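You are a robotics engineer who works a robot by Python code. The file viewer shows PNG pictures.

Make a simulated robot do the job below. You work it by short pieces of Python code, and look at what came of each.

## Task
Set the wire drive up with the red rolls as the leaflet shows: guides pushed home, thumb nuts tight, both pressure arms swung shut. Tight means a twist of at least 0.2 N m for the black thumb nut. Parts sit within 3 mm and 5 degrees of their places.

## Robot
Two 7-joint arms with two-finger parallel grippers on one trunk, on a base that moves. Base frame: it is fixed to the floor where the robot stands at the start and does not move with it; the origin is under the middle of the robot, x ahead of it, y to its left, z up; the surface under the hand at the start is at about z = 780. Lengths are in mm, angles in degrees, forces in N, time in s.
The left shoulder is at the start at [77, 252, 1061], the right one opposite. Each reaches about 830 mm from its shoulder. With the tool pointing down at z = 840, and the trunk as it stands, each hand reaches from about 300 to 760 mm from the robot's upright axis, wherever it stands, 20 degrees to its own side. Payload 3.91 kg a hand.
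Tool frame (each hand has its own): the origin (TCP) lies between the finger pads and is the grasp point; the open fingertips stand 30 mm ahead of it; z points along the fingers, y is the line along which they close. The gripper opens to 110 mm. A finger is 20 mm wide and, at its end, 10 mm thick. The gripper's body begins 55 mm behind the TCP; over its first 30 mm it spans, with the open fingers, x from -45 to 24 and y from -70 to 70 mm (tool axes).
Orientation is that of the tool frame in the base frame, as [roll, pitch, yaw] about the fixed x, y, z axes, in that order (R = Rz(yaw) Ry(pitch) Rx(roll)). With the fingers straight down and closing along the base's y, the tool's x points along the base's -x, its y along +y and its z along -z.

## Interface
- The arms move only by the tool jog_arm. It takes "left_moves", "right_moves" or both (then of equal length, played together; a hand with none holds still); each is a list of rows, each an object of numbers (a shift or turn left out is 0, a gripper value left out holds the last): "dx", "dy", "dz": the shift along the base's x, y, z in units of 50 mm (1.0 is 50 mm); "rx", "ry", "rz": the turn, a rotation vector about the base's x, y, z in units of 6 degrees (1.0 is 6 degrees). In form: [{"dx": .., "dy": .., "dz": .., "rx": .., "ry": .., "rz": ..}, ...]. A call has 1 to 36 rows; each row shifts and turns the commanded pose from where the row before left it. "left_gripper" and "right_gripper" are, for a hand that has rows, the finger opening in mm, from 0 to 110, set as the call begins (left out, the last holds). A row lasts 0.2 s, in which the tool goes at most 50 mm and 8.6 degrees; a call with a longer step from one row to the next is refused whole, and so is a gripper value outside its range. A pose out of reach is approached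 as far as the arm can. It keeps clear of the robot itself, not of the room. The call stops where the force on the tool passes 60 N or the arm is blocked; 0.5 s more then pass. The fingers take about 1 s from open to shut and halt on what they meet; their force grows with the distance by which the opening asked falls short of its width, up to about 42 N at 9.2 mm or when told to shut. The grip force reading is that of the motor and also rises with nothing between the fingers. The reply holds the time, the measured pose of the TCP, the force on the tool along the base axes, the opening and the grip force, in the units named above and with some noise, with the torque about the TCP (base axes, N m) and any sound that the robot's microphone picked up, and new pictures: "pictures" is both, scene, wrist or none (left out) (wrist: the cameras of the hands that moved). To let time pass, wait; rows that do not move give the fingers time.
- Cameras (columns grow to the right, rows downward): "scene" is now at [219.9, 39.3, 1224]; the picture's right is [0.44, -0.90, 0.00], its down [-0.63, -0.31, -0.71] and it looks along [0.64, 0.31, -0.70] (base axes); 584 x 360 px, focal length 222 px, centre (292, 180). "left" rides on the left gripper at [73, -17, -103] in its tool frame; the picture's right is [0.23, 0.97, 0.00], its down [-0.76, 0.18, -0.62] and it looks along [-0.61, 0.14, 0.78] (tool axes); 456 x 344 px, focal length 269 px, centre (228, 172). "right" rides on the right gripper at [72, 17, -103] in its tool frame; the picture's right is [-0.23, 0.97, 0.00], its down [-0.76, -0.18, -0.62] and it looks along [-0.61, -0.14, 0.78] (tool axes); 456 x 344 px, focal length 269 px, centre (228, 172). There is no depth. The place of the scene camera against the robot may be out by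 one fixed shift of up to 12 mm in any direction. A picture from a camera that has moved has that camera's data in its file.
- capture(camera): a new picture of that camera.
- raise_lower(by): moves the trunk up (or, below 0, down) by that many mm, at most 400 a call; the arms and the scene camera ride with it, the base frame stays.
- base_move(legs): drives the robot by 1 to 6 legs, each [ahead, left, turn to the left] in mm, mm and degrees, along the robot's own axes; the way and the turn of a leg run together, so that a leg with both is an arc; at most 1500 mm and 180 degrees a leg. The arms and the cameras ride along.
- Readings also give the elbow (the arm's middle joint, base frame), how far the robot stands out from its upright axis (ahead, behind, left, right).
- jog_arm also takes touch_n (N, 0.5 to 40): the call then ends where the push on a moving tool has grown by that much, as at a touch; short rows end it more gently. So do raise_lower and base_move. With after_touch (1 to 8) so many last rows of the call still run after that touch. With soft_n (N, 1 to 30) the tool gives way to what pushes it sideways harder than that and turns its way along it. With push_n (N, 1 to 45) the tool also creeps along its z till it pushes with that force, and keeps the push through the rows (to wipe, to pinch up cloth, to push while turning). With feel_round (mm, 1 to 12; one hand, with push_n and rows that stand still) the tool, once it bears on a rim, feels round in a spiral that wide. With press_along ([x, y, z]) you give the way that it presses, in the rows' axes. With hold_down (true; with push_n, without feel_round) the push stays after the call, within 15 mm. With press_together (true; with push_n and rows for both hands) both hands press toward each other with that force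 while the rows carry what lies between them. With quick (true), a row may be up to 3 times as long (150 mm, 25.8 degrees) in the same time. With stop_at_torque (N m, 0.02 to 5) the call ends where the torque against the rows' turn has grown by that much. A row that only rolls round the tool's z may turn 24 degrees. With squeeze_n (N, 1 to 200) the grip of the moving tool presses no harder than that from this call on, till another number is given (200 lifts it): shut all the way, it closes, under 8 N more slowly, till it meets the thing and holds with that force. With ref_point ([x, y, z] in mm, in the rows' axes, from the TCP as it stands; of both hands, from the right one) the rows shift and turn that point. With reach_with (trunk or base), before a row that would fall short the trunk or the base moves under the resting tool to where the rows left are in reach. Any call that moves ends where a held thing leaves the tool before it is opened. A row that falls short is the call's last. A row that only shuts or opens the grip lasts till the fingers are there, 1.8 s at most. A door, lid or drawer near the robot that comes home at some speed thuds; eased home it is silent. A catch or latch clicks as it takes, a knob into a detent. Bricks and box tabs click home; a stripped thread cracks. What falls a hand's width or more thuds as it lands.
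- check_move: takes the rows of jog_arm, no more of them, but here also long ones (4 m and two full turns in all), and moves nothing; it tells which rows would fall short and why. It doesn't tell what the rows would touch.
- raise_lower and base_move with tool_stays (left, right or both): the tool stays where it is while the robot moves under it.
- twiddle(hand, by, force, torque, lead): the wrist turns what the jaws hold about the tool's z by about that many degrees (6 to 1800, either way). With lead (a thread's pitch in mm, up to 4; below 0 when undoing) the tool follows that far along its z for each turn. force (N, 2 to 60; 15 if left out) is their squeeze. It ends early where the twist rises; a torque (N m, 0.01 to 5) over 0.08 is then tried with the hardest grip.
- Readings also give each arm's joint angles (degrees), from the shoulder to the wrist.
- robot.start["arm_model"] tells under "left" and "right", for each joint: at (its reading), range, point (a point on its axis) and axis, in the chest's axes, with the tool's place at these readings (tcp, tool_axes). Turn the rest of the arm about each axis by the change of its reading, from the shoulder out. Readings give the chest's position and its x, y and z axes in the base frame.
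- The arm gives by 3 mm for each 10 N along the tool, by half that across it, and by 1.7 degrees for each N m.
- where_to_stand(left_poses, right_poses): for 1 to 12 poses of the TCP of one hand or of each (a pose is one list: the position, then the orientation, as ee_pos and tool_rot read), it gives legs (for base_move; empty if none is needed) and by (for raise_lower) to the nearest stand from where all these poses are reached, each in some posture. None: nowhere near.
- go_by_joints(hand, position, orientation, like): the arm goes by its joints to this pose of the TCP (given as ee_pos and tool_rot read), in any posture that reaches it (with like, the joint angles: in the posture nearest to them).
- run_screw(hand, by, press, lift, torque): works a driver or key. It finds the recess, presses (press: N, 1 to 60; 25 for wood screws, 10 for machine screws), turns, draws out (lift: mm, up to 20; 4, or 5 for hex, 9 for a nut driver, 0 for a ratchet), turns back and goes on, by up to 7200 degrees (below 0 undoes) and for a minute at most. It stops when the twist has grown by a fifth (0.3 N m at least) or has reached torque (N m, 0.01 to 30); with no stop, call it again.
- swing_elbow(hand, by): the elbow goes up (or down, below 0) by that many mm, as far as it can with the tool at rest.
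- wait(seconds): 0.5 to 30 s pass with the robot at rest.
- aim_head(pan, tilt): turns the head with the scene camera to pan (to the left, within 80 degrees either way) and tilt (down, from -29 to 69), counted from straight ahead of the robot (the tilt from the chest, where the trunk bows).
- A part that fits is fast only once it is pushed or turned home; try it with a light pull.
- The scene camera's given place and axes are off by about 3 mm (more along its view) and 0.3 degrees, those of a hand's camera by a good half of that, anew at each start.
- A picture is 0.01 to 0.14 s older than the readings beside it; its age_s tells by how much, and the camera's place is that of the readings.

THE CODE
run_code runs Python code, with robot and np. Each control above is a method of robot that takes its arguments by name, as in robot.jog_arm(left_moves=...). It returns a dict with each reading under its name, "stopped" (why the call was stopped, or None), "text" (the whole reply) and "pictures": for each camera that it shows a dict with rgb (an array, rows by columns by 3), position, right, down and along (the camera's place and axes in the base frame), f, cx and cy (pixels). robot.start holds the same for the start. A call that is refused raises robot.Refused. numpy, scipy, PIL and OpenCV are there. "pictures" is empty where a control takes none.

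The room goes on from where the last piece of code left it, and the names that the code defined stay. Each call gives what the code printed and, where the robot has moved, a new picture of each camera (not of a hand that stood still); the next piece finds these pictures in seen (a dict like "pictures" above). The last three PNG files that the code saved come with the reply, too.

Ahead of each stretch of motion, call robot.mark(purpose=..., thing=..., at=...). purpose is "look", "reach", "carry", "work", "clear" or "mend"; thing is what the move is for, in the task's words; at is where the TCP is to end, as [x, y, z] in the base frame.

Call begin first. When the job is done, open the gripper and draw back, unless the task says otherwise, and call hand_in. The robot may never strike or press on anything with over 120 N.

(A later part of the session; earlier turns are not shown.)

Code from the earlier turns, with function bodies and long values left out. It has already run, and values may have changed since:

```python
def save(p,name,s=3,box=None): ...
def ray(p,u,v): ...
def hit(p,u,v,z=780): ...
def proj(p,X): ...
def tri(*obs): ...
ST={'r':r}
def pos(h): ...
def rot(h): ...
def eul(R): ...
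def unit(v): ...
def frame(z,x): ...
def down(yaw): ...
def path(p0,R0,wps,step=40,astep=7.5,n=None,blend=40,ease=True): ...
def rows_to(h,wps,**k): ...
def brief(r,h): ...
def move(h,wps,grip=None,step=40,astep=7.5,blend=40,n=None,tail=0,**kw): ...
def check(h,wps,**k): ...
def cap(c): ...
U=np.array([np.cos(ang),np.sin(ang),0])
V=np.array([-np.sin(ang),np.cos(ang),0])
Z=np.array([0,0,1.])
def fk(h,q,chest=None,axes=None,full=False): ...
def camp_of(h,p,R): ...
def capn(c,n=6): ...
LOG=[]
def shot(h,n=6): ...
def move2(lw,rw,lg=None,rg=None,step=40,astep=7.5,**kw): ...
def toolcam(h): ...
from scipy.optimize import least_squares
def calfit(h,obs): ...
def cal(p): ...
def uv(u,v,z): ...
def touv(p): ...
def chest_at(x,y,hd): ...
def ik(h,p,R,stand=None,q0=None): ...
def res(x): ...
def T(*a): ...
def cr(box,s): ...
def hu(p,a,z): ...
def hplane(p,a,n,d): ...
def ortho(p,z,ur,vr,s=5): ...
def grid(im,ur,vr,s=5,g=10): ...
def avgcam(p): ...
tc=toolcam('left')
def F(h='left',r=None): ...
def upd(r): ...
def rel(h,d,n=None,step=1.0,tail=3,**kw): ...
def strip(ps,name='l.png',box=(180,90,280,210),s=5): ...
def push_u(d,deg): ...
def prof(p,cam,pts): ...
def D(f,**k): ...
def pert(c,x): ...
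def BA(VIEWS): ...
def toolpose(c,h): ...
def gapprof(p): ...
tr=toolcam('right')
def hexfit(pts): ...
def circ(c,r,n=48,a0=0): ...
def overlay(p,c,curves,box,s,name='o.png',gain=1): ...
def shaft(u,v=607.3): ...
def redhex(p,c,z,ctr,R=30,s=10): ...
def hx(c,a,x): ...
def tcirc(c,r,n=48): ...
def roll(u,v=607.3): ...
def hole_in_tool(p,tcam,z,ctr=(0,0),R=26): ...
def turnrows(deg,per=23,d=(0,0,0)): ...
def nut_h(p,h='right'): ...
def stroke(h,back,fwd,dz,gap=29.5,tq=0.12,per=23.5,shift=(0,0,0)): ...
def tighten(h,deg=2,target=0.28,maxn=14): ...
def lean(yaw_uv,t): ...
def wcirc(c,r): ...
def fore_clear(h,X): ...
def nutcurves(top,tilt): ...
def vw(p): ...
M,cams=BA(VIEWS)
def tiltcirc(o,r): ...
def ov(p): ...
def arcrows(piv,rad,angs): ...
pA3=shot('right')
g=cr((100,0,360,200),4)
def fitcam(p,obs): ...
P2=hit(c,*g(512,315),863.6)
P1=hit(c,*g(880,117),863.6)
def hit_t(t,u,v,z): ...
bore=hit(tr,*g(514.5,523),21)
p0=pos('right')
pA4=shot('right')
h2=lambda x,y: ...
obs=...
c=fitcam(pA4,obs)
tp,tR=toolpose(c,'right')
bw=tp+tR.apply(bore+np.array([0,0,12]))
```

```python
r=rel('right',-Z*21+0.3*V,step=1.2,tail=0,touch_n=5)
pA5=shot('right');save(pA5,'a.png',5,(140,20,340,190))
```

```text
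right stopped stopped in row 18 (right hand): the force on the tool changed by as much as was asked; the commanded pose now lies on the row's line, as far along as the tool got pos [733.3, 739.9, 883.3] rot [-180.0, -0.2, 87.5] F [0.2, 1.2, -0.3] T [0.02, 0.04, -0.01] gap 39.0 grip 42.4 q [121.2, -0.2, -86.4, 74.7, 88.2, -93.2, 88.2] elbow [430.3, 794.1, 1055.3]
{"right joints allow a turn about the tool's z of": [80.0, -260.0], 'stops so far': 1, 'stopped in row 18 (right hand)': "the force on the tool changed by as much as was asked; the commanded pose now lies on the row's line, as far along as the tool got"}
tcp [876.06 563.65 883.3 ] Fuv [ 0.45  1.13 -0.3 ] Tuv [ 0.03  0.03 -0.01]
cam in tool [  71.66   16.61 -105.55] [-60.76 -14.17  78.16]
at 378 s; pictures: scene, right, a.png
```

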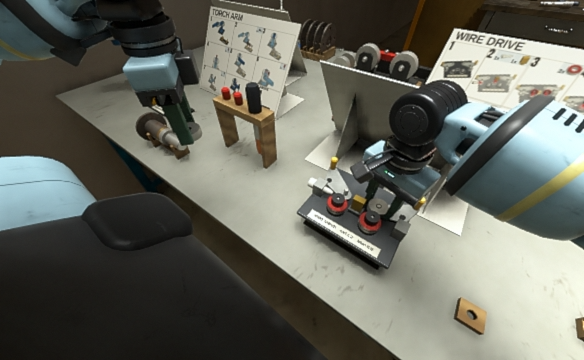

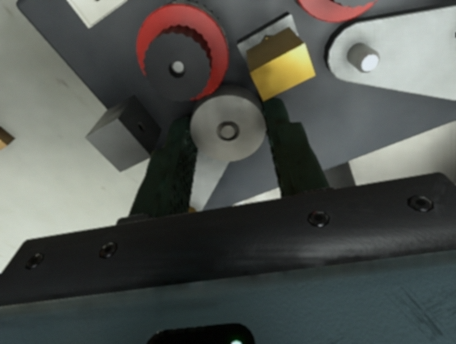

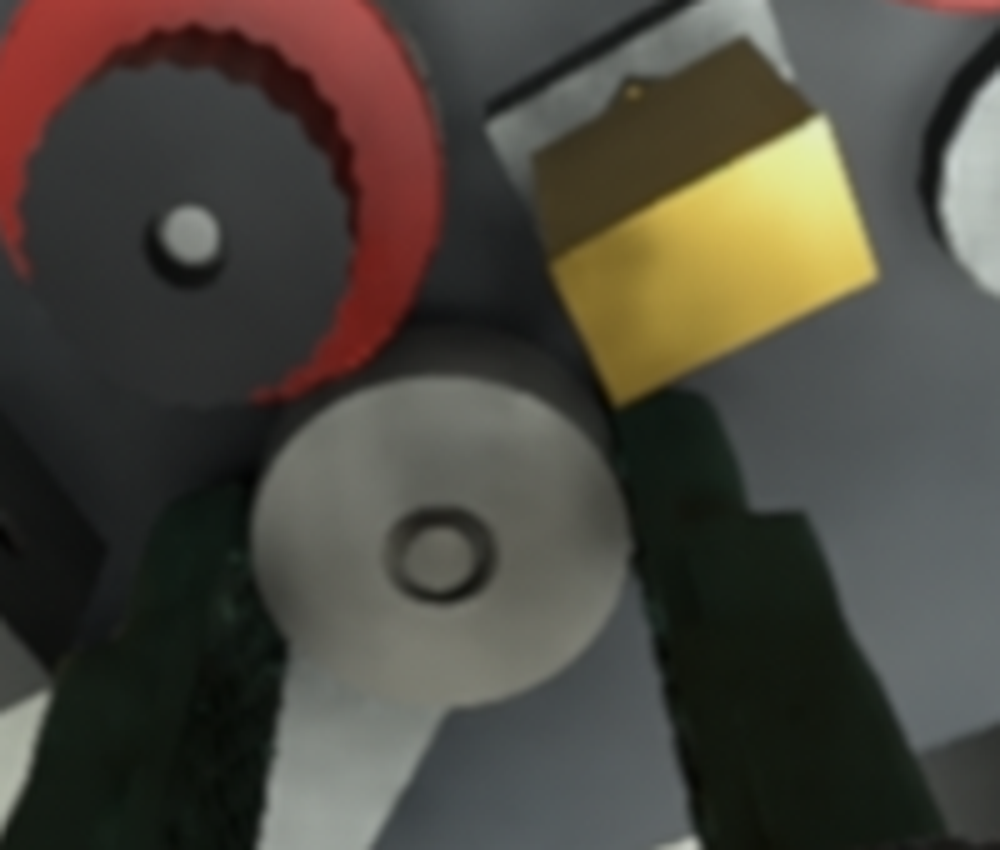

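```python
pL=shot('left');save(pL,'a.png',6,(160,60,300,190))
print(ST['r']['left_joint angles'],touv(pos('left')),ST['r']['left_tool_rot'] if 'left_tool_rot' in ST['r'] else list(ST['r'].keys()))
xl=rot('left').apply([1,0,0]);print('left cam dir uv',xl@U,xl@V,'yaw_uv',np.degrees(np.arctan2(-xl@V,-xl@U)))
for yaw in (-90,90):
    R=lean(yaw,0)
    e=R.as_euler('xyz',degrees=True)
    ps_=[[*map(float,uv(948,567,z)),*map(float,e)] for z in (965,884)]
    print(yaw,robot.where_to_stand(left_poses=ps_)['text'])
    check('left',[(uv(1100,650,1000),lean(-128+(yaw+128 if yaw<0 else -142)/2,0)),(uv(948,567,965),R),(uv(948,567,884),R)])
```

```text
cam in tool [  74.18  -16.87 -103.39] [-60.75  14.32  78.13]
[1.5, 98.3, 60.0, 128.9, 114.6, -106.8, 10.0] [1189.84  732.02 1030.7 ] [-179.9, 0.4, 62.1]
left cam dir uv 0.6481041068383223 0.7615197493853674 yaw_uv -130.39999999999998
-90 legs: [[0.0, -75.0, 0.0]]
by: 0.0
left hand would fall short: row 8, 9, 10 (row 8: the arm would meet the other arm; short by 10.0 mm and 1.0 degrees; the last pose is in reach with the trunk moved by -150.0 mm; with reach_with the robot looks for a place from which the rows are in reach)
90 legs: [[0.0, -75.0, 0.0]]
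by: 0.0
left hand would fall short: row 19, 20, 21, 22 (row 19: the arm would meet the other arm; short by 18.0 mm and 7.0 degrees; the last pose is in reach with the trunk moved by -150.0 mm; with reach_with the robot looks for a place from which the rows are in reach)
at 378 s; pictures: scene, a.png
```

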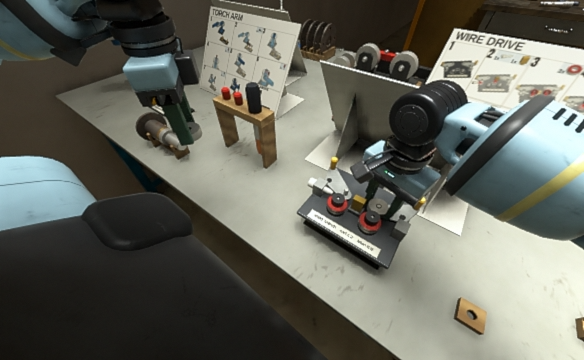

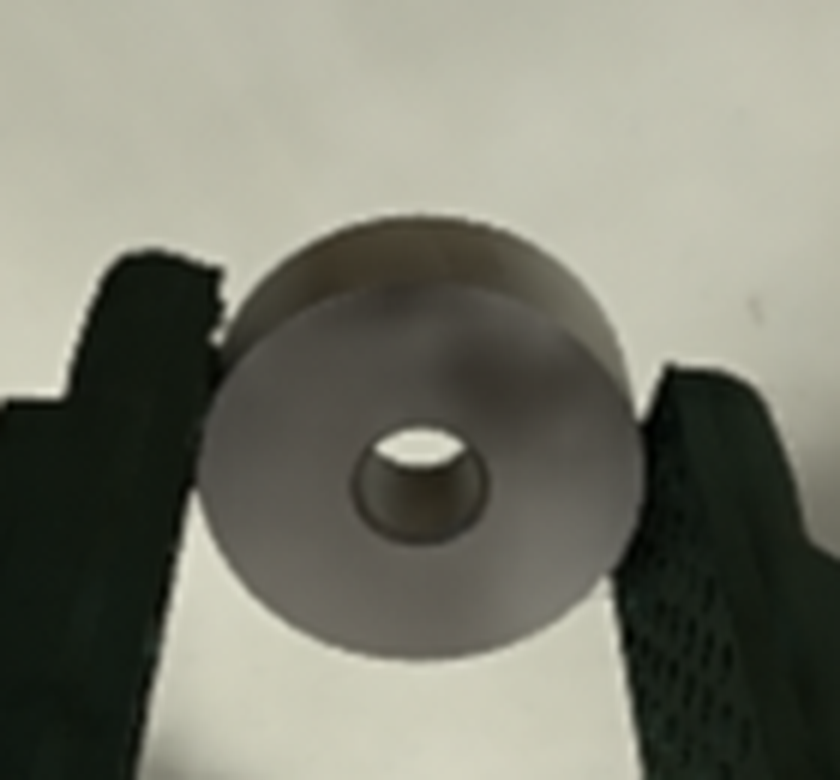

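```python
p0=pos('right');park=uv(590,700,1010)
wps=[(p0+Z*75+20*V,None),(park,lean(-90,0))]
ck=check('right',[(p0+Z*40,None)]+wps)
if 'every row' in ck['text']:
    robot.mark(purpose='clear',thing='pressure roll',at=[float(x) for x in park])
    r=upd(robot.jog_arm(right_moves=[{'dx':0}]*2+[{'dz':5/50},{'dz':12/50},{'dz':23/50}],right_gripper=47));brief(r,'right')
    r=move('right',wps,step=42)
ps=shot('scene'); save(ps,'b.png',6,(290,150,450,280))
gl=cr((160,60,300,190),6)
boreB=hit(tc,*gl(420,484),21);print('bore B',boreB)
overlay(pL,tc,[tcirc(boreB,20),tcirc(boreB,5.6),tcirc(boreB+np.array([0,0,12]),20)]+[np.array([[10,s*19.4,2],[10,s*19.4,30],[-10,s*19.4,30],[-10,s*19.4,2]]) for s in (1,-1)]+[np.array([[10,s*19.4,2],[10,s*19.4,30],[10,s*29.4,30],[10,s*29.4,2]]) for s in (1,-1)],(140,60,320,200),6,'a.png',gain=1.3)
for yaw in (-90,90):
    R=lean(yaw,0)
    check('left',[(uv(1100,650,1000),lean(-128+(yaw+128 if yaw<0 else -142)/2,0)),(uv(948,567,965),R),(uv(948,567,884),R)])
```

```text
every row is in reach
right stopped None pos [731.9, 739.2, 922.2] rot [179.9, -0.1, 87.5] F [0.5, -0.1, -0.7] T [-0.02, 0.03, 0.03] gap 47.1 grip 0.0 q [124.3, -0.4, -83.4, 74.2, 90.3, -96.8, 88.1] elbow [430.6, 793.4, 1078.1]
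{"right joints allow a turn about the tool's z of": [80.0, -260.0], 'stops so far': 1}
right stopped None pos [424.1, 810.6, 1009.2] rot [179.7, 0.0, 102.3] F [1.0, -0.3, -0.9] T [-0.03, 0.0, 0.0] gap 47.1 grip 0.1 q [134.6, 53.7, -76.6, 126.2, 110.3, -103.7, 74.5] elbow [130.9, 855.3, 1113.9]
{"right joints allow a turn about the tool's z of": [100.0, -250.0], 'stops so far': 1}
bore B [-2.56  0.05 21.  ]
every row is in reach
every row is in reach
at 383 s; pictures: scene, right, b.png, a.png
```

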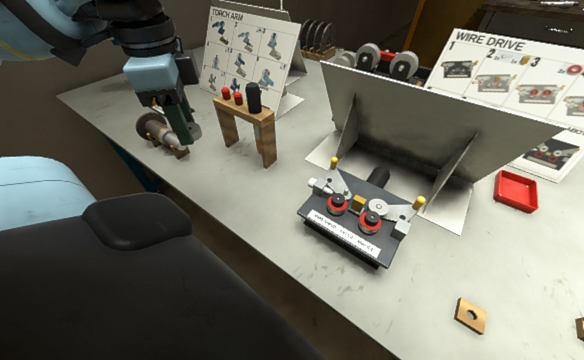

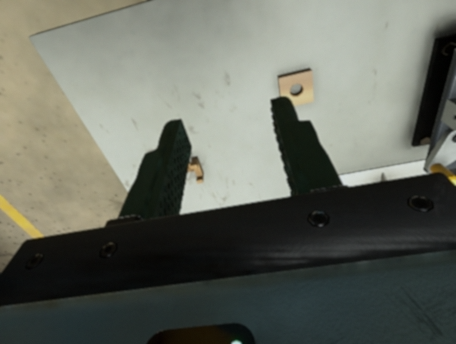

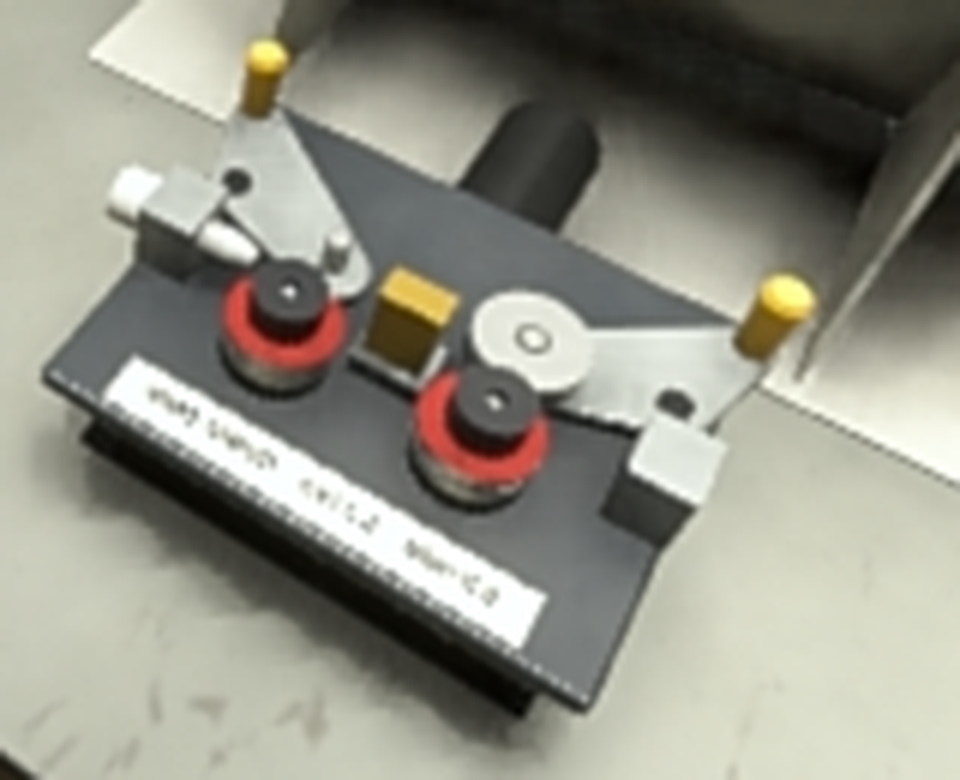

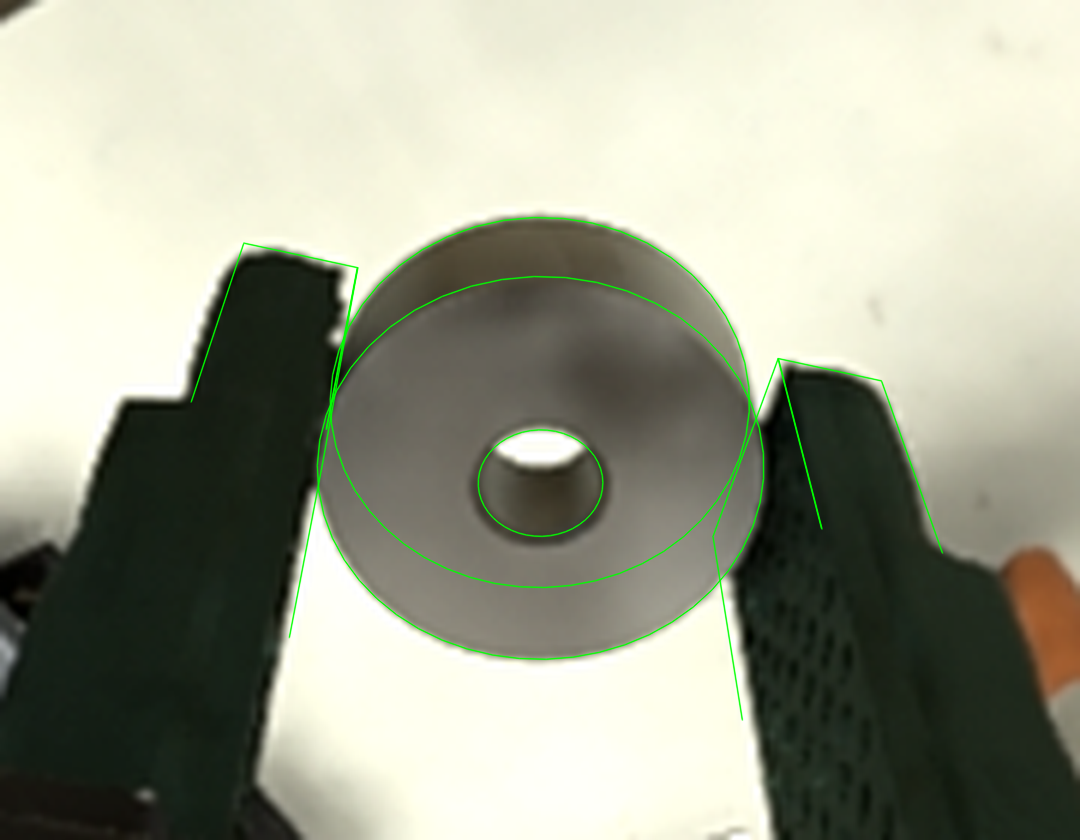

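```python
RB=lean(90,0);offB=np.array([-2.65,0.05,0])
seatB=uv(947.8,566.2,884)-RB.apply(offB)
wps=[(uv(1070,650,1000),lean(-200,0)),(seatB+Z*82,RB)]
ck=check('left',wps+[(seatB-Z*5,RB)],astep=8.3)
if 'every row' in ck['text']:
    robot.mark(purpose='carry',thing='pressure roll',at=[float(x) for x in seatB])
    r=move('left',wps,astep=8.3,tail=1)
    pB=shot('left');save(pB,'a.png',4,(100,0,360,200))
```

```text
every row is in reach
left stopped None pos [805.4, 758.3, 966.3] rot [-179.9, -0.1, -76.1] F [-0.5, 0.1, -0.8] T [0.04, 0.0, -0.01] gap 38.8 grip 42.0 q [-47.0, 146.7, 91.9, 99.2, 100.1, -96.3, -110.3] elbow [1044.1, 951.8, 1118.1]
{"left joints allow a turn about the tool's z of": [60.0, -280.0], 'stops so far': 1}
cam in tool [  73.02  -17.7  -103.94] [-60.7   14.1   78.21]
at 387 s; pictures: scene, left, a.png
```

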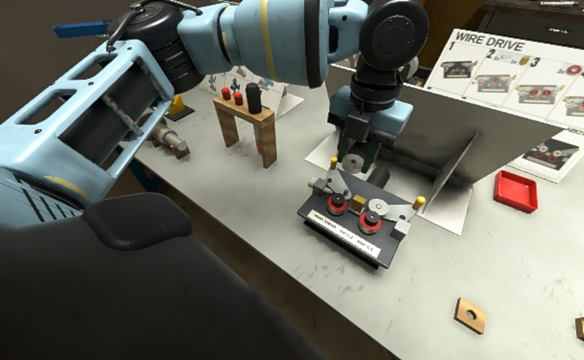

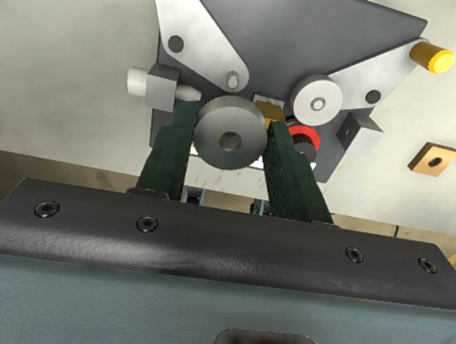

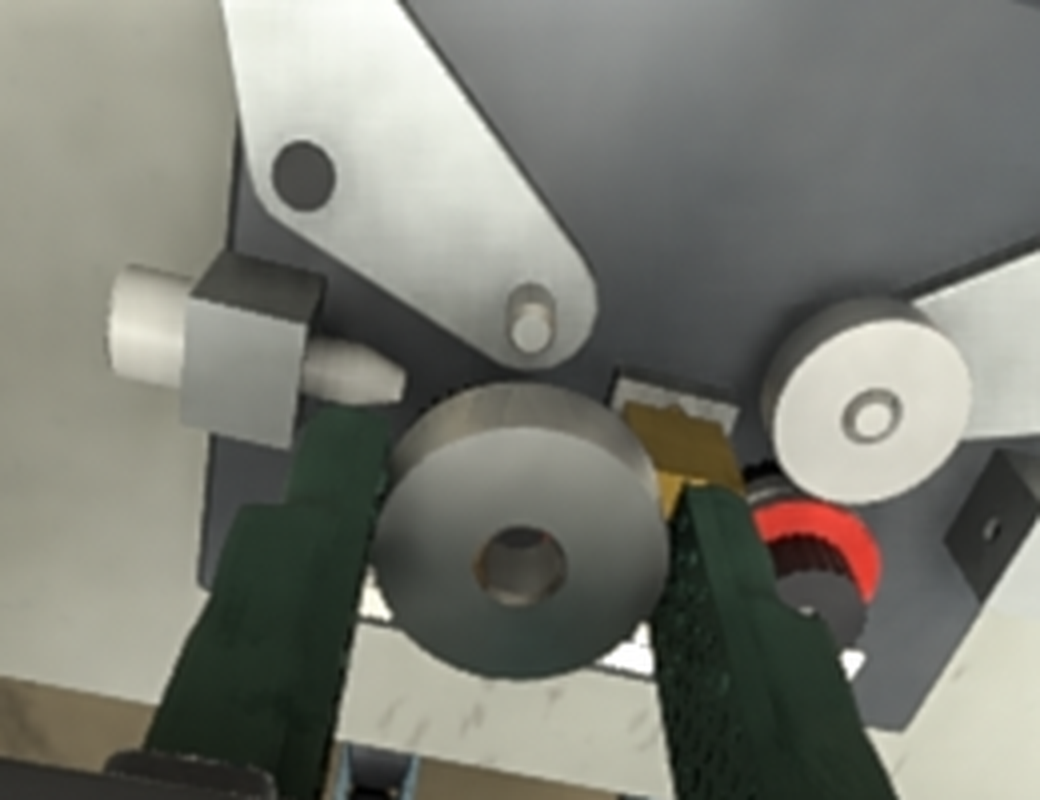

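```python
g=cr((100,0,360,200),4)
obs={'p1s':g(532,332),'p2s':g(873,417),'piv1':g(304,177),'inletC':g(189,297),'piv2':(373.5,97.5),'outA':g(980,600)}
c=fitcam(pB,obs)
P1b=hit(c,*g(532,332),863.6);print('pin1',touv(P1b))
tp,tR=toolpose(c,'left');print('tcp fit',touv(tp),'read',touv(pos('left')),tR.as_euler('xyz',degrees=True))
boreB=hit(tc,*g(520.5,565),21);print('bore in tool',boreB)
bw=tp+tR.apply(boreB+np.array([0,0,12]));print('bore bottom',touv(bw),'corr',touv(P1b)-touv(bw))
for n,px,z in (('inA',g(189,297),868.5),('inB',g(307,324),868.5),('inC',g(291,449),868.5),('inD',g(181,423),868.5)):
    M[n]=hit(c,*px,z);print(n,touv(M[n]))
overlay(pB,c,[circ(P1b,4),circ(P1b-Z*12.5,5),circ(P2-Z*0.6,20),circ(uv(875.7,607.2,863),20),tp+tR.apply(tcirc(boreB,20)),tp+tR.apply(tcirc(boreB,5.6)),tp+tR.apply(tcirc(boreB+np.array([0,0,12]),20))],(170,40,350,180),6,'a.png')
```

```text
pert [-0.18 -0.46  0.39 -0.01  0.07  0.12]
p1s [-0.1 -0.2]; p2s [0.19 0.14]; piv1 [-0.97  0.66]; inletC [ 0.45 -0.41]; piv2 [-0.22 -0.96]; outA [0.39 2.06]; 
pin1 [948.07 566.49 863.6 ]
tcp fit [950.52 565.95 966.67] read [950.43 566.   966.3 ] [-179.95   -0.13  -76.01]
bore in tool [-2.9   0.21 21.  ]
bore bottom [950.27 568.77 933.66] corr [ -2.2   -2.27 -70.06]
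inA [1011.89  574.54  868.5 ]
inB [990.02 574.03 868.5 ]
inC [989.64 600.36 868.5 ]
inD [1011.64  600.28  868.5 ]
at 387 s; pictures: a.png
```

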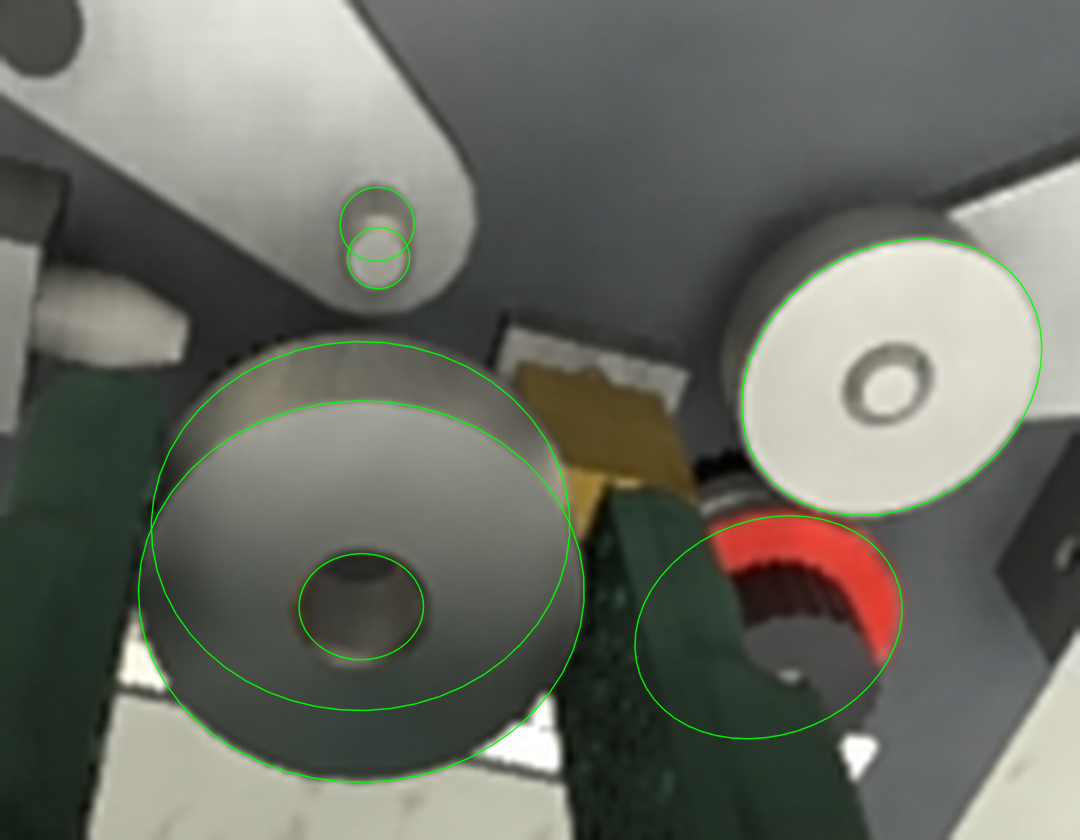

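```python
am=robot.start['arm_model']['left']
try: print([j['range'] for j in am['joints']])
except Exception as e: print(str(am)[:900])
boreB=np.array([-2.65,0.05,21.])
p0=pos('left');t=p0-2.3*U-2.1*V-Z*62
ck=check('left',[(t,None),(t-Z*24,None)])
if 'every row' in ck['text']:
    r=move('left',[(p0-2.3*U-2.1*V-Z*35,None),(t,None)],step=14,blend=10,tail=1);F('left')
    pB2=shot('left');save(pB2,'a.png',3,(60,20,420,220))
```

```text
{'at': [33.38, 118.32, 32.98, 116.92, 131.61, -103.07, 40.31], 'range': [[-66.0, 170.0], [-23.0, 147.0], [-147.0, 147.0], [2.0, 144.0], [-164.0, 164.0], [-115.0, 115.0], [-172.0, 172.0]], 'point': [[20.0, 182.0, 0.0], [20.0, 252.0, 0.0], [-6.1, 339.9, 39.6], [-53.8, 537.2, 157.7], [-4.9, 495.4, 237.9], [101.2, 364.1, 360.9], [130.6, 364.1, 314.4]], 'axis': [[0.0, -1.0, 0.0], [0.8351, 0.0, 0.5502], [0.261, -0.8803, -0.3962], [0.8608, 0.398, -0.3172], [-0.5077, 0.6289, -0.5888], [-0.5456, -0.7637, -0.3452], [-0.5346, 0.0, 0.8451]], 'slides': [False, False, False, False, False, False, False], 'tcp': [202.8, 364.1, 200.3], 'tool_axes': [[-0.8451, -0.0017, -0.5346], [-0.0014, 1.0, -0.0009], [0.5346, 0.0, -0.8451]]}
every row is in reach
left stopped None pos [802.9, 755.6, 901.7] rot [-179.9, 0.0, -76.0] F [0.0, 0.7, -0.8] T [-0.02, 0.03, -0.01] gap 38.8 grip 41.7 q [-49.4, 146.6, 84.7, 100.9, 96.6, -88.1, -109.8] elbow [1040.4, 952.6, 1100.2]
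{"left joints allow a turn about the tool's z of": [60.0, -280.0], 'stops so far': 1}
tcp [947.41 563.91 901.7 ] Fuv [ 0.15  0.68 -0.8 ] Tuv [-0.01  0.03 -0.01]
cam in tool [  72.14  -17.96 -105.87] [-60.55  14.08  78.34]
at 388 s; pictures: scene, left, a.png
```

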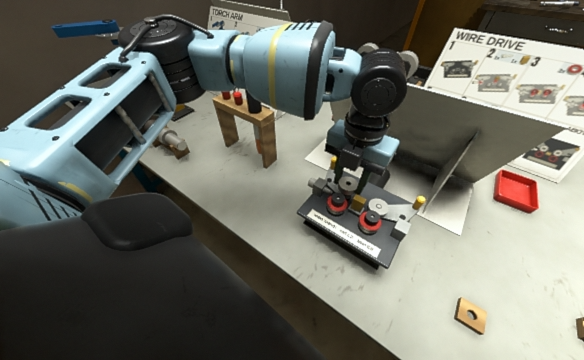

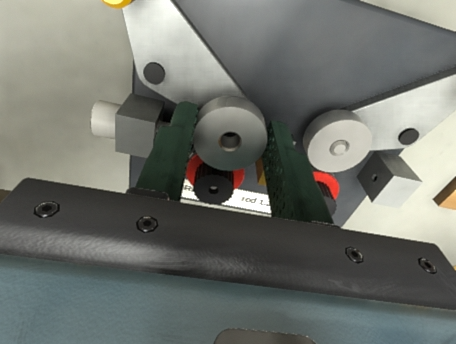

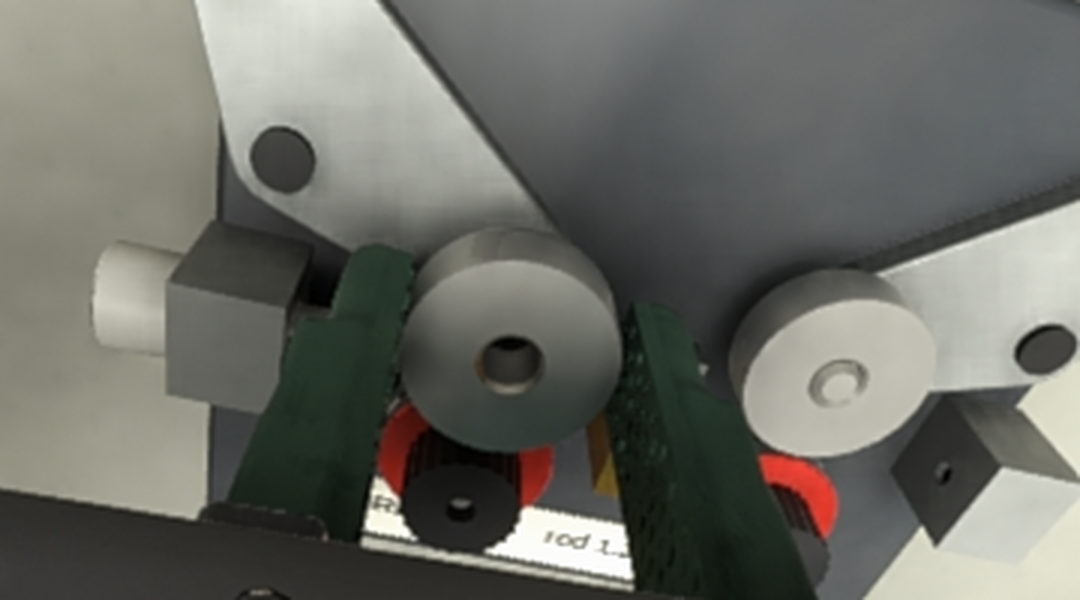

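```python
M['piv1L']=hit(c,*g(304,177),851.5);M['piv2L']=hit(c,373.5,97.5,851.5);M['p2L']=hit(c,*g(873,417),863.6)
g3=cr((60,20,420,220),3)
obs={'p2L':g3(841,385),'piv1L':g3(283,160),'inA':g3(167,282),'inB':g3(288,307),'inD':g3(166,393),'piv2L':g3(1046,350),'outD':g3(1001,439),'outA':g3(936,547)}
c2=fitcam(pB2,obs)
tp,tR=toolpose(c2,'left');print('tcp fit',touv(tp),'read',touv(pos('left')))
bw=tp+tR.apply(boreB+np.array([0,0,12]));print('bore bottom',touv(bw),'corr',touv(P1b)-touv(bw))
```

```text
pert [ 0.27  0.02  0.68 -0.04  0.18  0.01]
p2L [-0.44 -0.69]; piv1L [-0.08  0.15]; inA [ 0.05 -0.02]; inB [-0.63 -0.31]; inD [0.78 0.12]; piv2L [0.44 0.04]; outD [0.62 7.97]; outA [-0.65 -0.02]; 
tcp fit [948.09 564.57 903.27] read [947.41 563.91 901.7 ]
bore bottom [947.93 567.16 870.26] corr [ 0.14 -0.67 -6.66]
at 388 s; pictures: none, as the robot has not moved
```

```python
r=rel('left',-Z*23-0.45*V,step=1.2,tail=0,touch_n=5)
pB3=shot('left');save(pB3,'a.png',3,(60,20,420,220))
```

```text
left stopped None pos [803.5, 756.1, 882.0] rot [-179.9, -0.1, -76.0] F [-0.3, 0.2, -0.3] T [0.0, -0.01, 0.04] gap 38.8 grip 42.0 q [-50.8, 146.6, 83.0, 101.2, 94.9, -85.8, -109.7] elbow [1039.9, 951.8, 1094.0]
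{"left joints allow a turn about the tool's z of": [60.0, -280.0], 'stops so far': 1}
tcp [948.1  564.27 882.  ] Fuv [-0.25  0.26 -0.3 ] Tuv [-0.   -0.01  0.04]
cam in tool [  73.59  -17.23 -104.84] [-60.89  14.25  78.04]
at 393 s; pictures: scene, left, a.png
```

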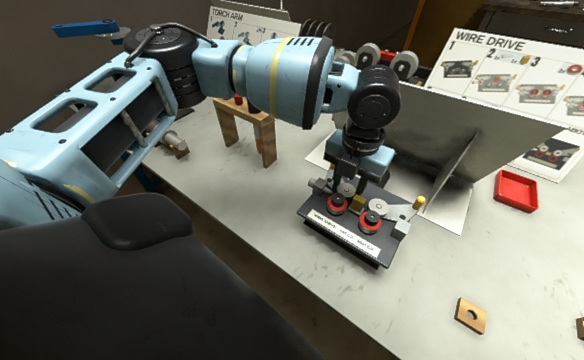

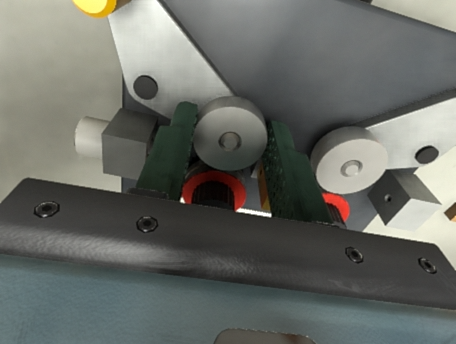

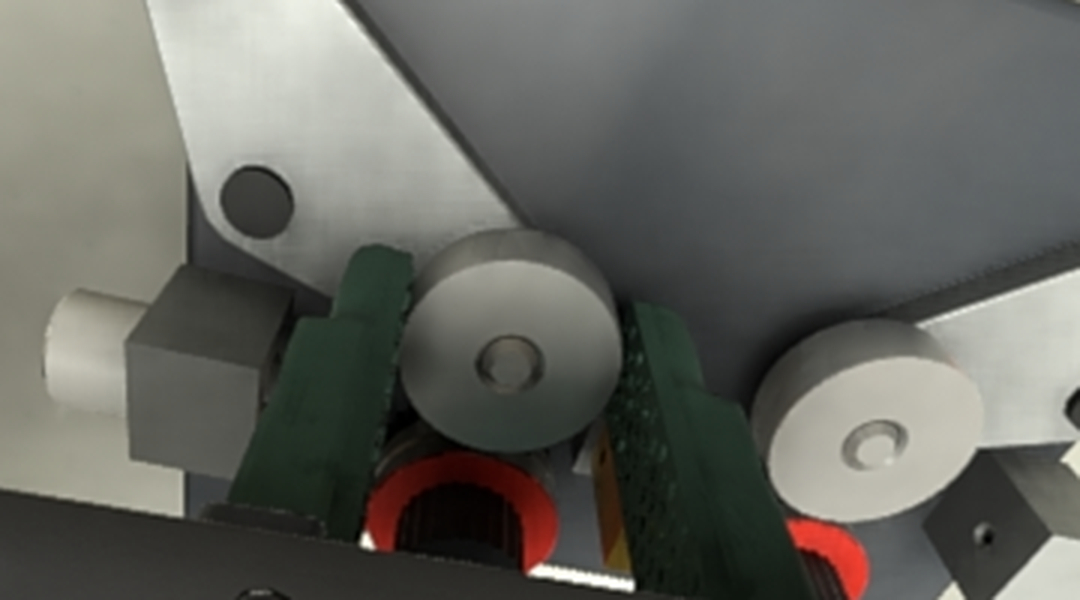

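```python
r=rel('left',-Z*5,step=0.8,tail=0,touch_n=4)
pB4=shot('left');save(pB4,'a.png',3,(60,20,420,220))
```

```text
left stopped stopped in row 4 (left hand): the force on the tool changed by as much as was asked; the commanded pose now lies on the row's line, as far along as the tool got pos [803.4, 756.2, 881.9] rot [-179.9, -0.1, -76.0] F [-0.4, 1.4, 0.0] T [-0.02, -0.03, 0.01] gap 38.8 grip 41.9 q [-50.8, 146.6, 82.9, 101.2, 94.9, -85.8, -109.7] elbow [1043.1, 950.3, 1093.2]
{"left joints allow a turn about the tool's z of": [60.0, -280.0], 'stops so far': 1, 'stopped in row 4 (left hand)': "the force on the tool changed by as much as was asked; the commanded pose now lies on the row's line, as far along as the tool got"}
tcp [948.03 564.39 881.9 ] Fuv [-0.09  1.45  0.  ] Tuv [-0.03 -0.02  0.01]
cam in tool [  73.59  -17.23 -104.94] [-60.87  14.2   78.06]
at 394 s; pictures: scene, a.png
```

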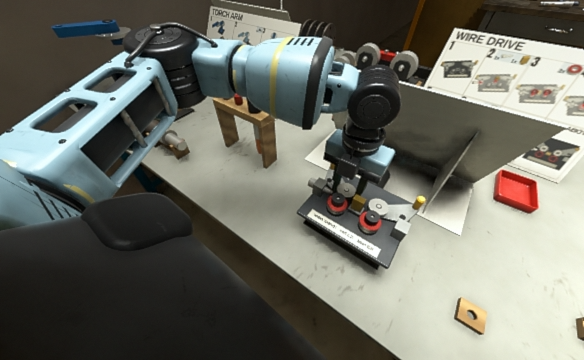

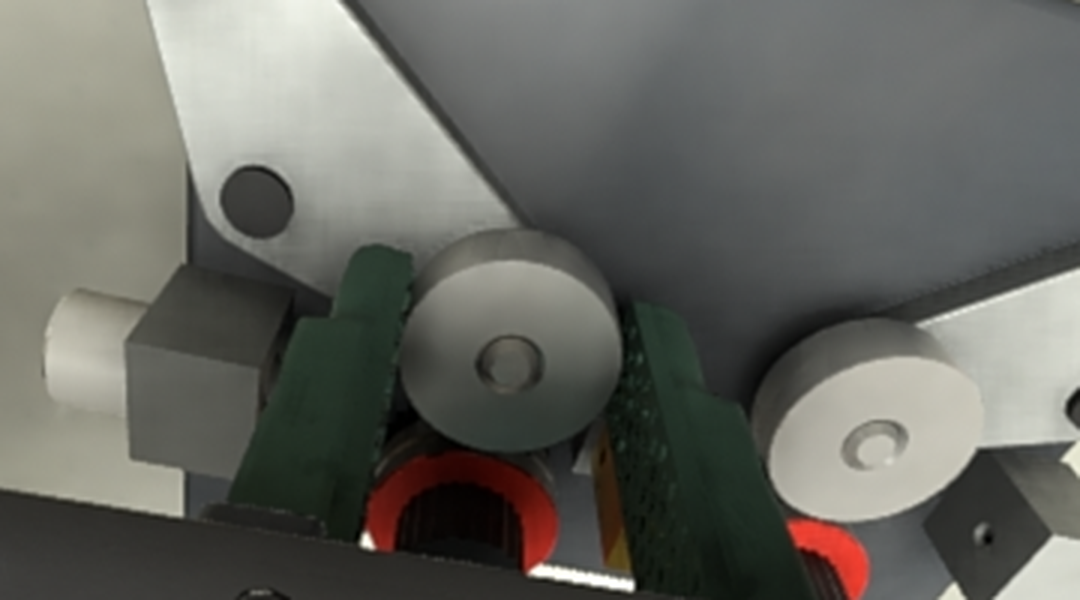

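```python
p0=pos('left')
robot.mark(purpose='clear',thing='pressure roll',at=[float(x) for x in p0+Z*100])
ck=check('left',[(p0+Z*100,None)])
r=upd(robot.jog_arm(left_moves=[{'dx':0}]*3+[{'dz':k/50} for k in (4,10,18,26,28,14)]+[{'dx':0}],left_gripper=46));brief(r,'left')
pF=shot('left');save(pF,'a.png',3,(90,0,450,200))
ps=shot('scene'); save(ps,'b.png',6,(290,150,450,280))
print([ (i,q['h']) for i,q in enumerate(LOG)][:12]); import os; print(sorted(os.listdir('.'))[:100])
```

```text
left hand would fall short: row 4 (row 4: joint 2 at its end (1 is at the shoulder); short by 17.0 mm and 0.0 degrees; another posture of the arm reaches the last pose; with reach_with the robot looks for a place from which the rows are in reach)
left stopped None pos [803.7, 754.7, 949.5] rot [-180.0, -0.1, -76.0] F [0.5, 0.9, -0.2] T [0.02, -0.03, 0.03] gap 46.0 grip 0.0 q [-46.4, 146.8, 88.6, 99.3, 99.9, -93.1, -110.5] elbow [1036.4, 952.9, 1116.9]
{'left hand out of reach, approached as far as the arm can': 'row 8 (row 8: joint 2 at its end (1 is at the shoulder); short by 19.0 mm and 0.0 degrees)', "left joints allow a turn about the tool's z of": [60.0, -280.0], 'stops so far': 1}
cam in tool [  73.78  -19.47 -104.37] [-60.75  14.08  78.17]
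[(0, 'right'), (1, 'left'), (2, 'right'), (3, 'right'), (4, 'right'), (5, 'scene'), (6, 'scene'), (7, 'left'), (8, 'left'), (9, 'scene'), (10, 'left'), (11, 'left')]
['.link', '.mark', '.new', '.shown', 'a.png', 'b.png', 'l.png', 'l0.png', 'now.json', 'o.png', 'pics', 'printed.txt', 'r.png', 'r0.png', 's.png']
at 396 s; pictures: scene, left, a.png, b.png
```

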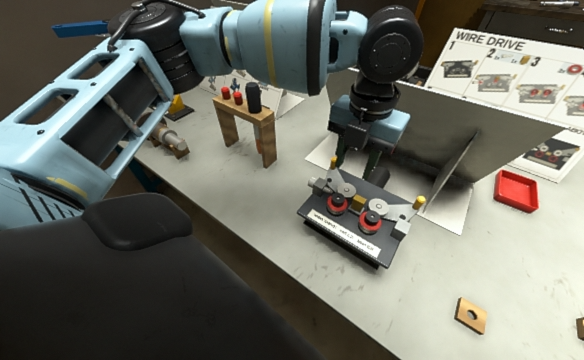

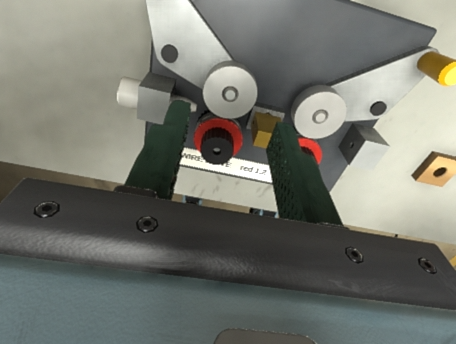

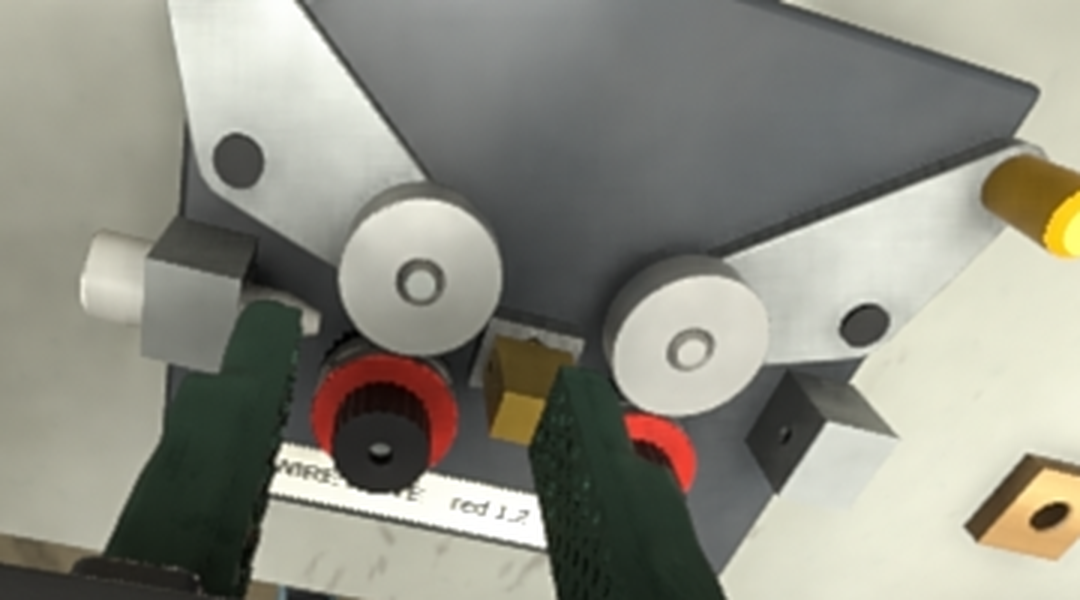

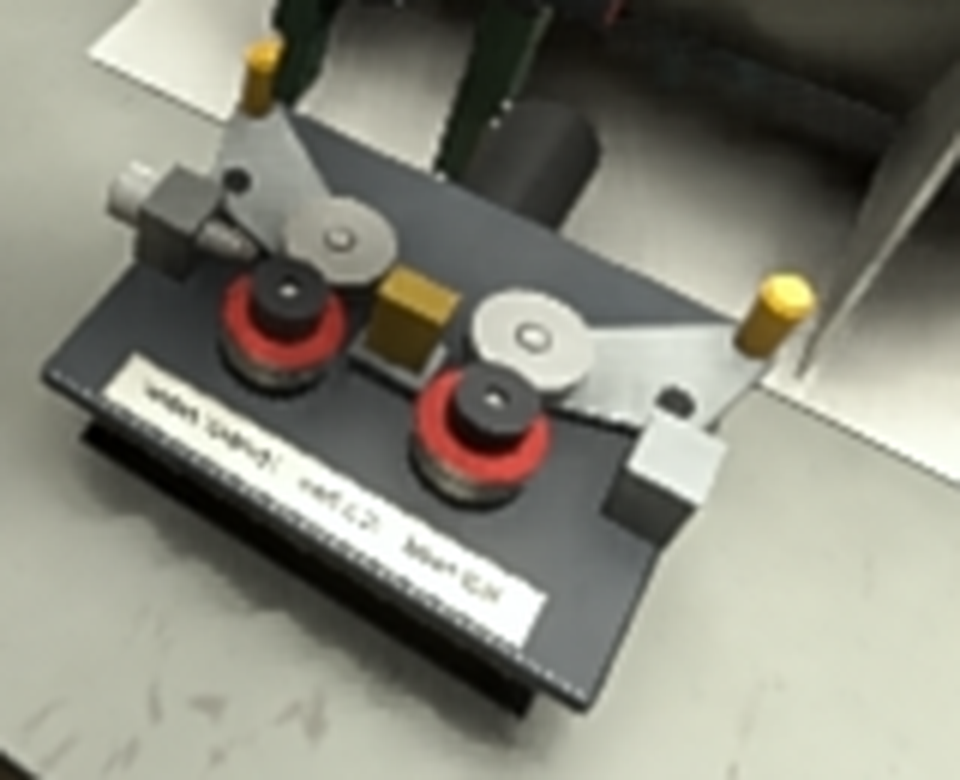

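```python
gF=cr((90,0,450,200),3)
obs={'p2L':gF(691,351),'piv1L':gF(238.5,161),'inA':gF(146,259),'inB':gF(243,279),'inD':gF(141,355),'piv2L':gF(865,326)}
c3=fitcam(pF,obs)
print('pin1',touv(hit(c3,*gF(420,284),863.6)),'pin2',touv(hit(c3,*gF(691,351),863.6)))
overlay(pF,c3,[circ(P1b-Z*0.6,20),circ(P2-Z*0.6,20),circ(uv(947.6,607.4,863),20),circ(uv(947.6,607.4,879),12),circ(uv(875.7,607.2,863),20)],(100,30,400,180),4,'a.png')
p0=pos('left');parkL=uv(1150,730,1000)
wps=[(p0+40*U+15*V+15*Z,None),(parkL,lean(125,0))]
ck=check('left',wps)
if 'every row' in ck['text']:
    robot.mark(purpose='clear',thing='wire drive',at=[float(x) for x in parkL])
    r=move('left',wps,grip=70,step=38,tail=1)
ps=shot('scene'); save(ps,'b.png',6,(290,150,450,280)); save(ps,'s.png',2)
```

```text
pert [-0.28  0.04 -0.07  0.    0.06  0.06]
p2L [ 0.   -0.44]; piv1L [-0.04  0.29]; inA [ 0.13 -0.31]; inB [-0.71  0.  ]; inD [0.31 0.14]; piv2L [0.09 0.24]; 
pin1 [948.18 566.46 863.6 ] pin2 [875.97 566.14 863.6 ]
every row is in reach
left stopped None pos [966.1, 961.1, 998.8] rot [179.7, 0.0, -42.6] F [-0.6, -0.1, -0.4] T [0.03, 0.05, -0.03] gap 70.0 grip 0.1 q [-33.3, 101.2, 91.7, 133.6, 111.5, -104.6, -85.7] elbow [1164.1, 1184.2, 1101.3]
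{"left joints allow a turn about the tool's z of": [80.0, -260.0], 'stops so far': 1}
at 398 s; pictures: scene, left, a.png, b.png, s.png
```

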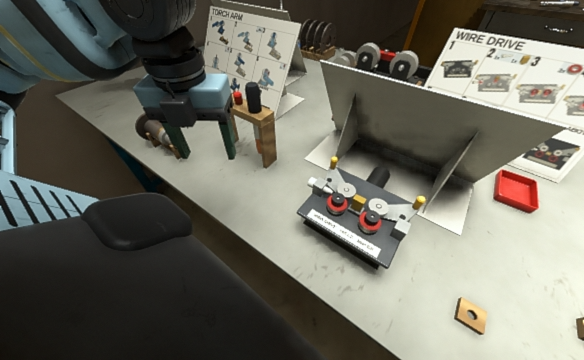

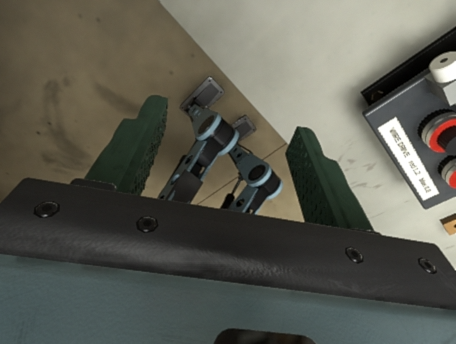

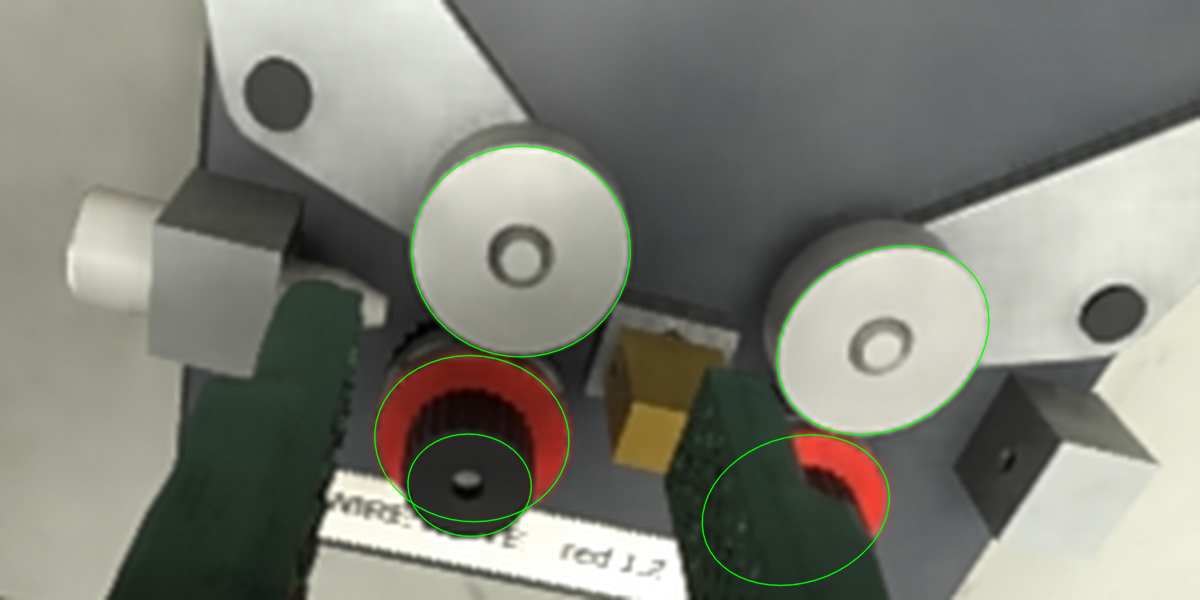

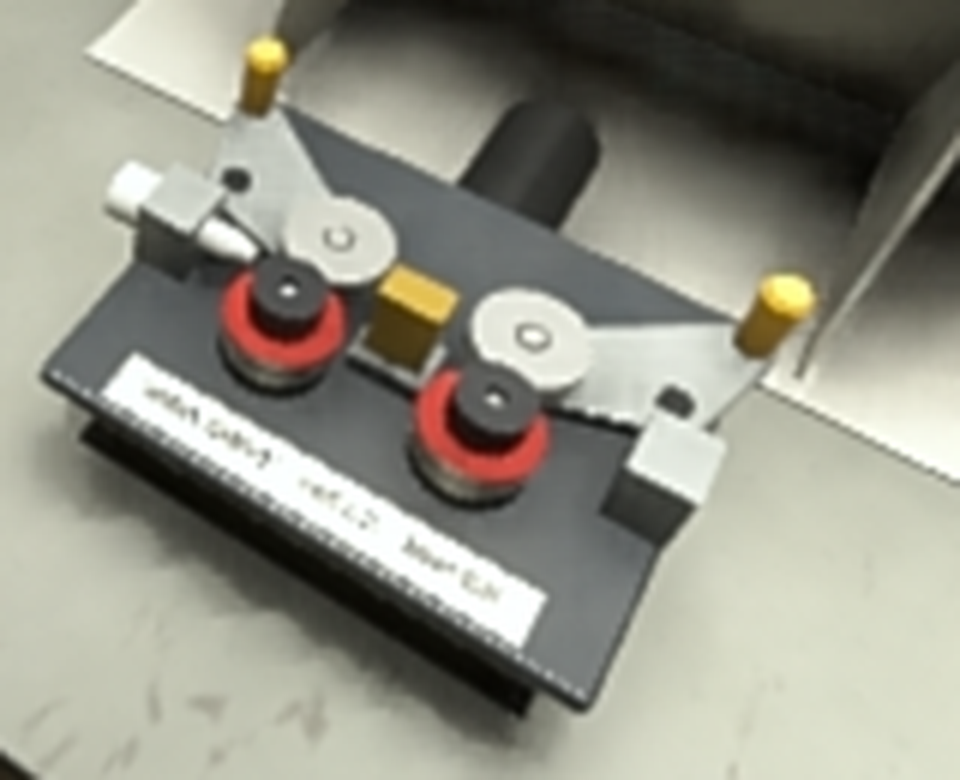

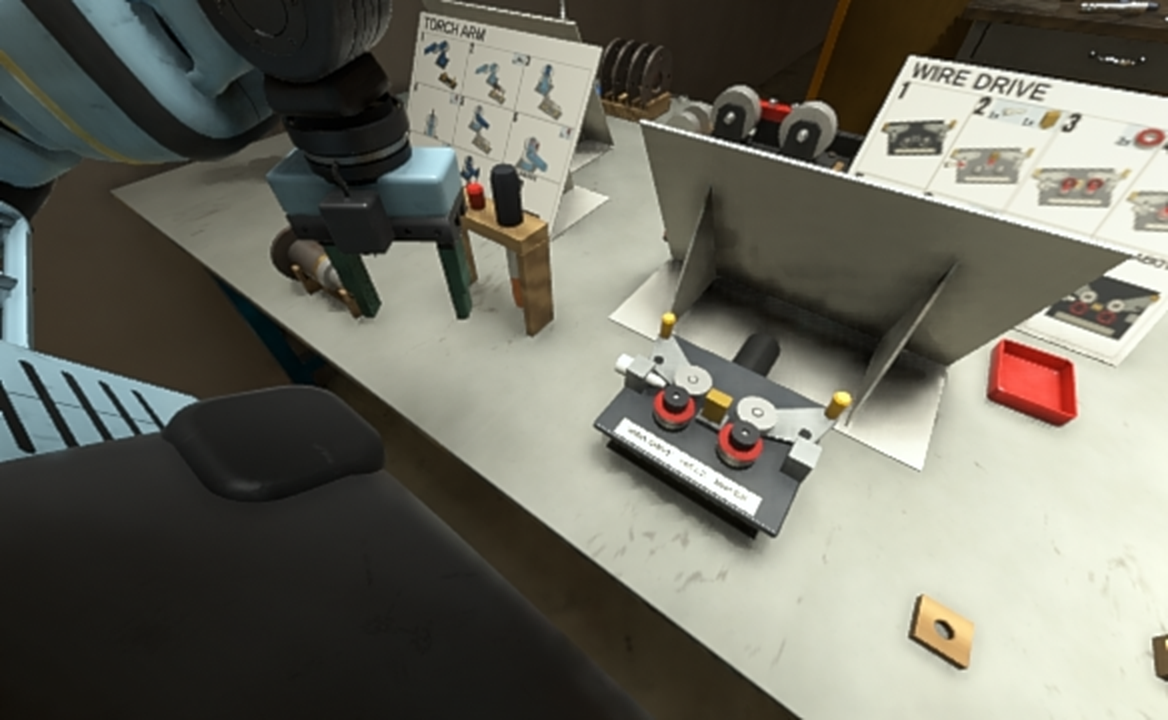

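```python
print('inlet tip',touv(hit(c3,*gF(319,322),857)),'block faces',touv(M['inB'])[0],touv(M['inA'])[0])
save(ps,'a.png',10,(500,120,584,190))
pl=shot('left');save(pl,'b.png',6,(350,20,456,215))
print(ST['r']['left_finger_gap'],ST['r']['right_finger_gap'],touv(pos('left')),touv(pos('right')))
```

```text
inlet tip [970.2  585.67 857.  ] block faces 990.0208849327249 1011.8907204746686
cam in tool [  72.45  -19.21 -104.3 ] [-60.68  14.04  78.23]
70.0 47.1 [1151.22  729.22  998.8 ] [ 589.87  699.   1010.6 ]
at 398 s; pictures: a.png, b.png
```

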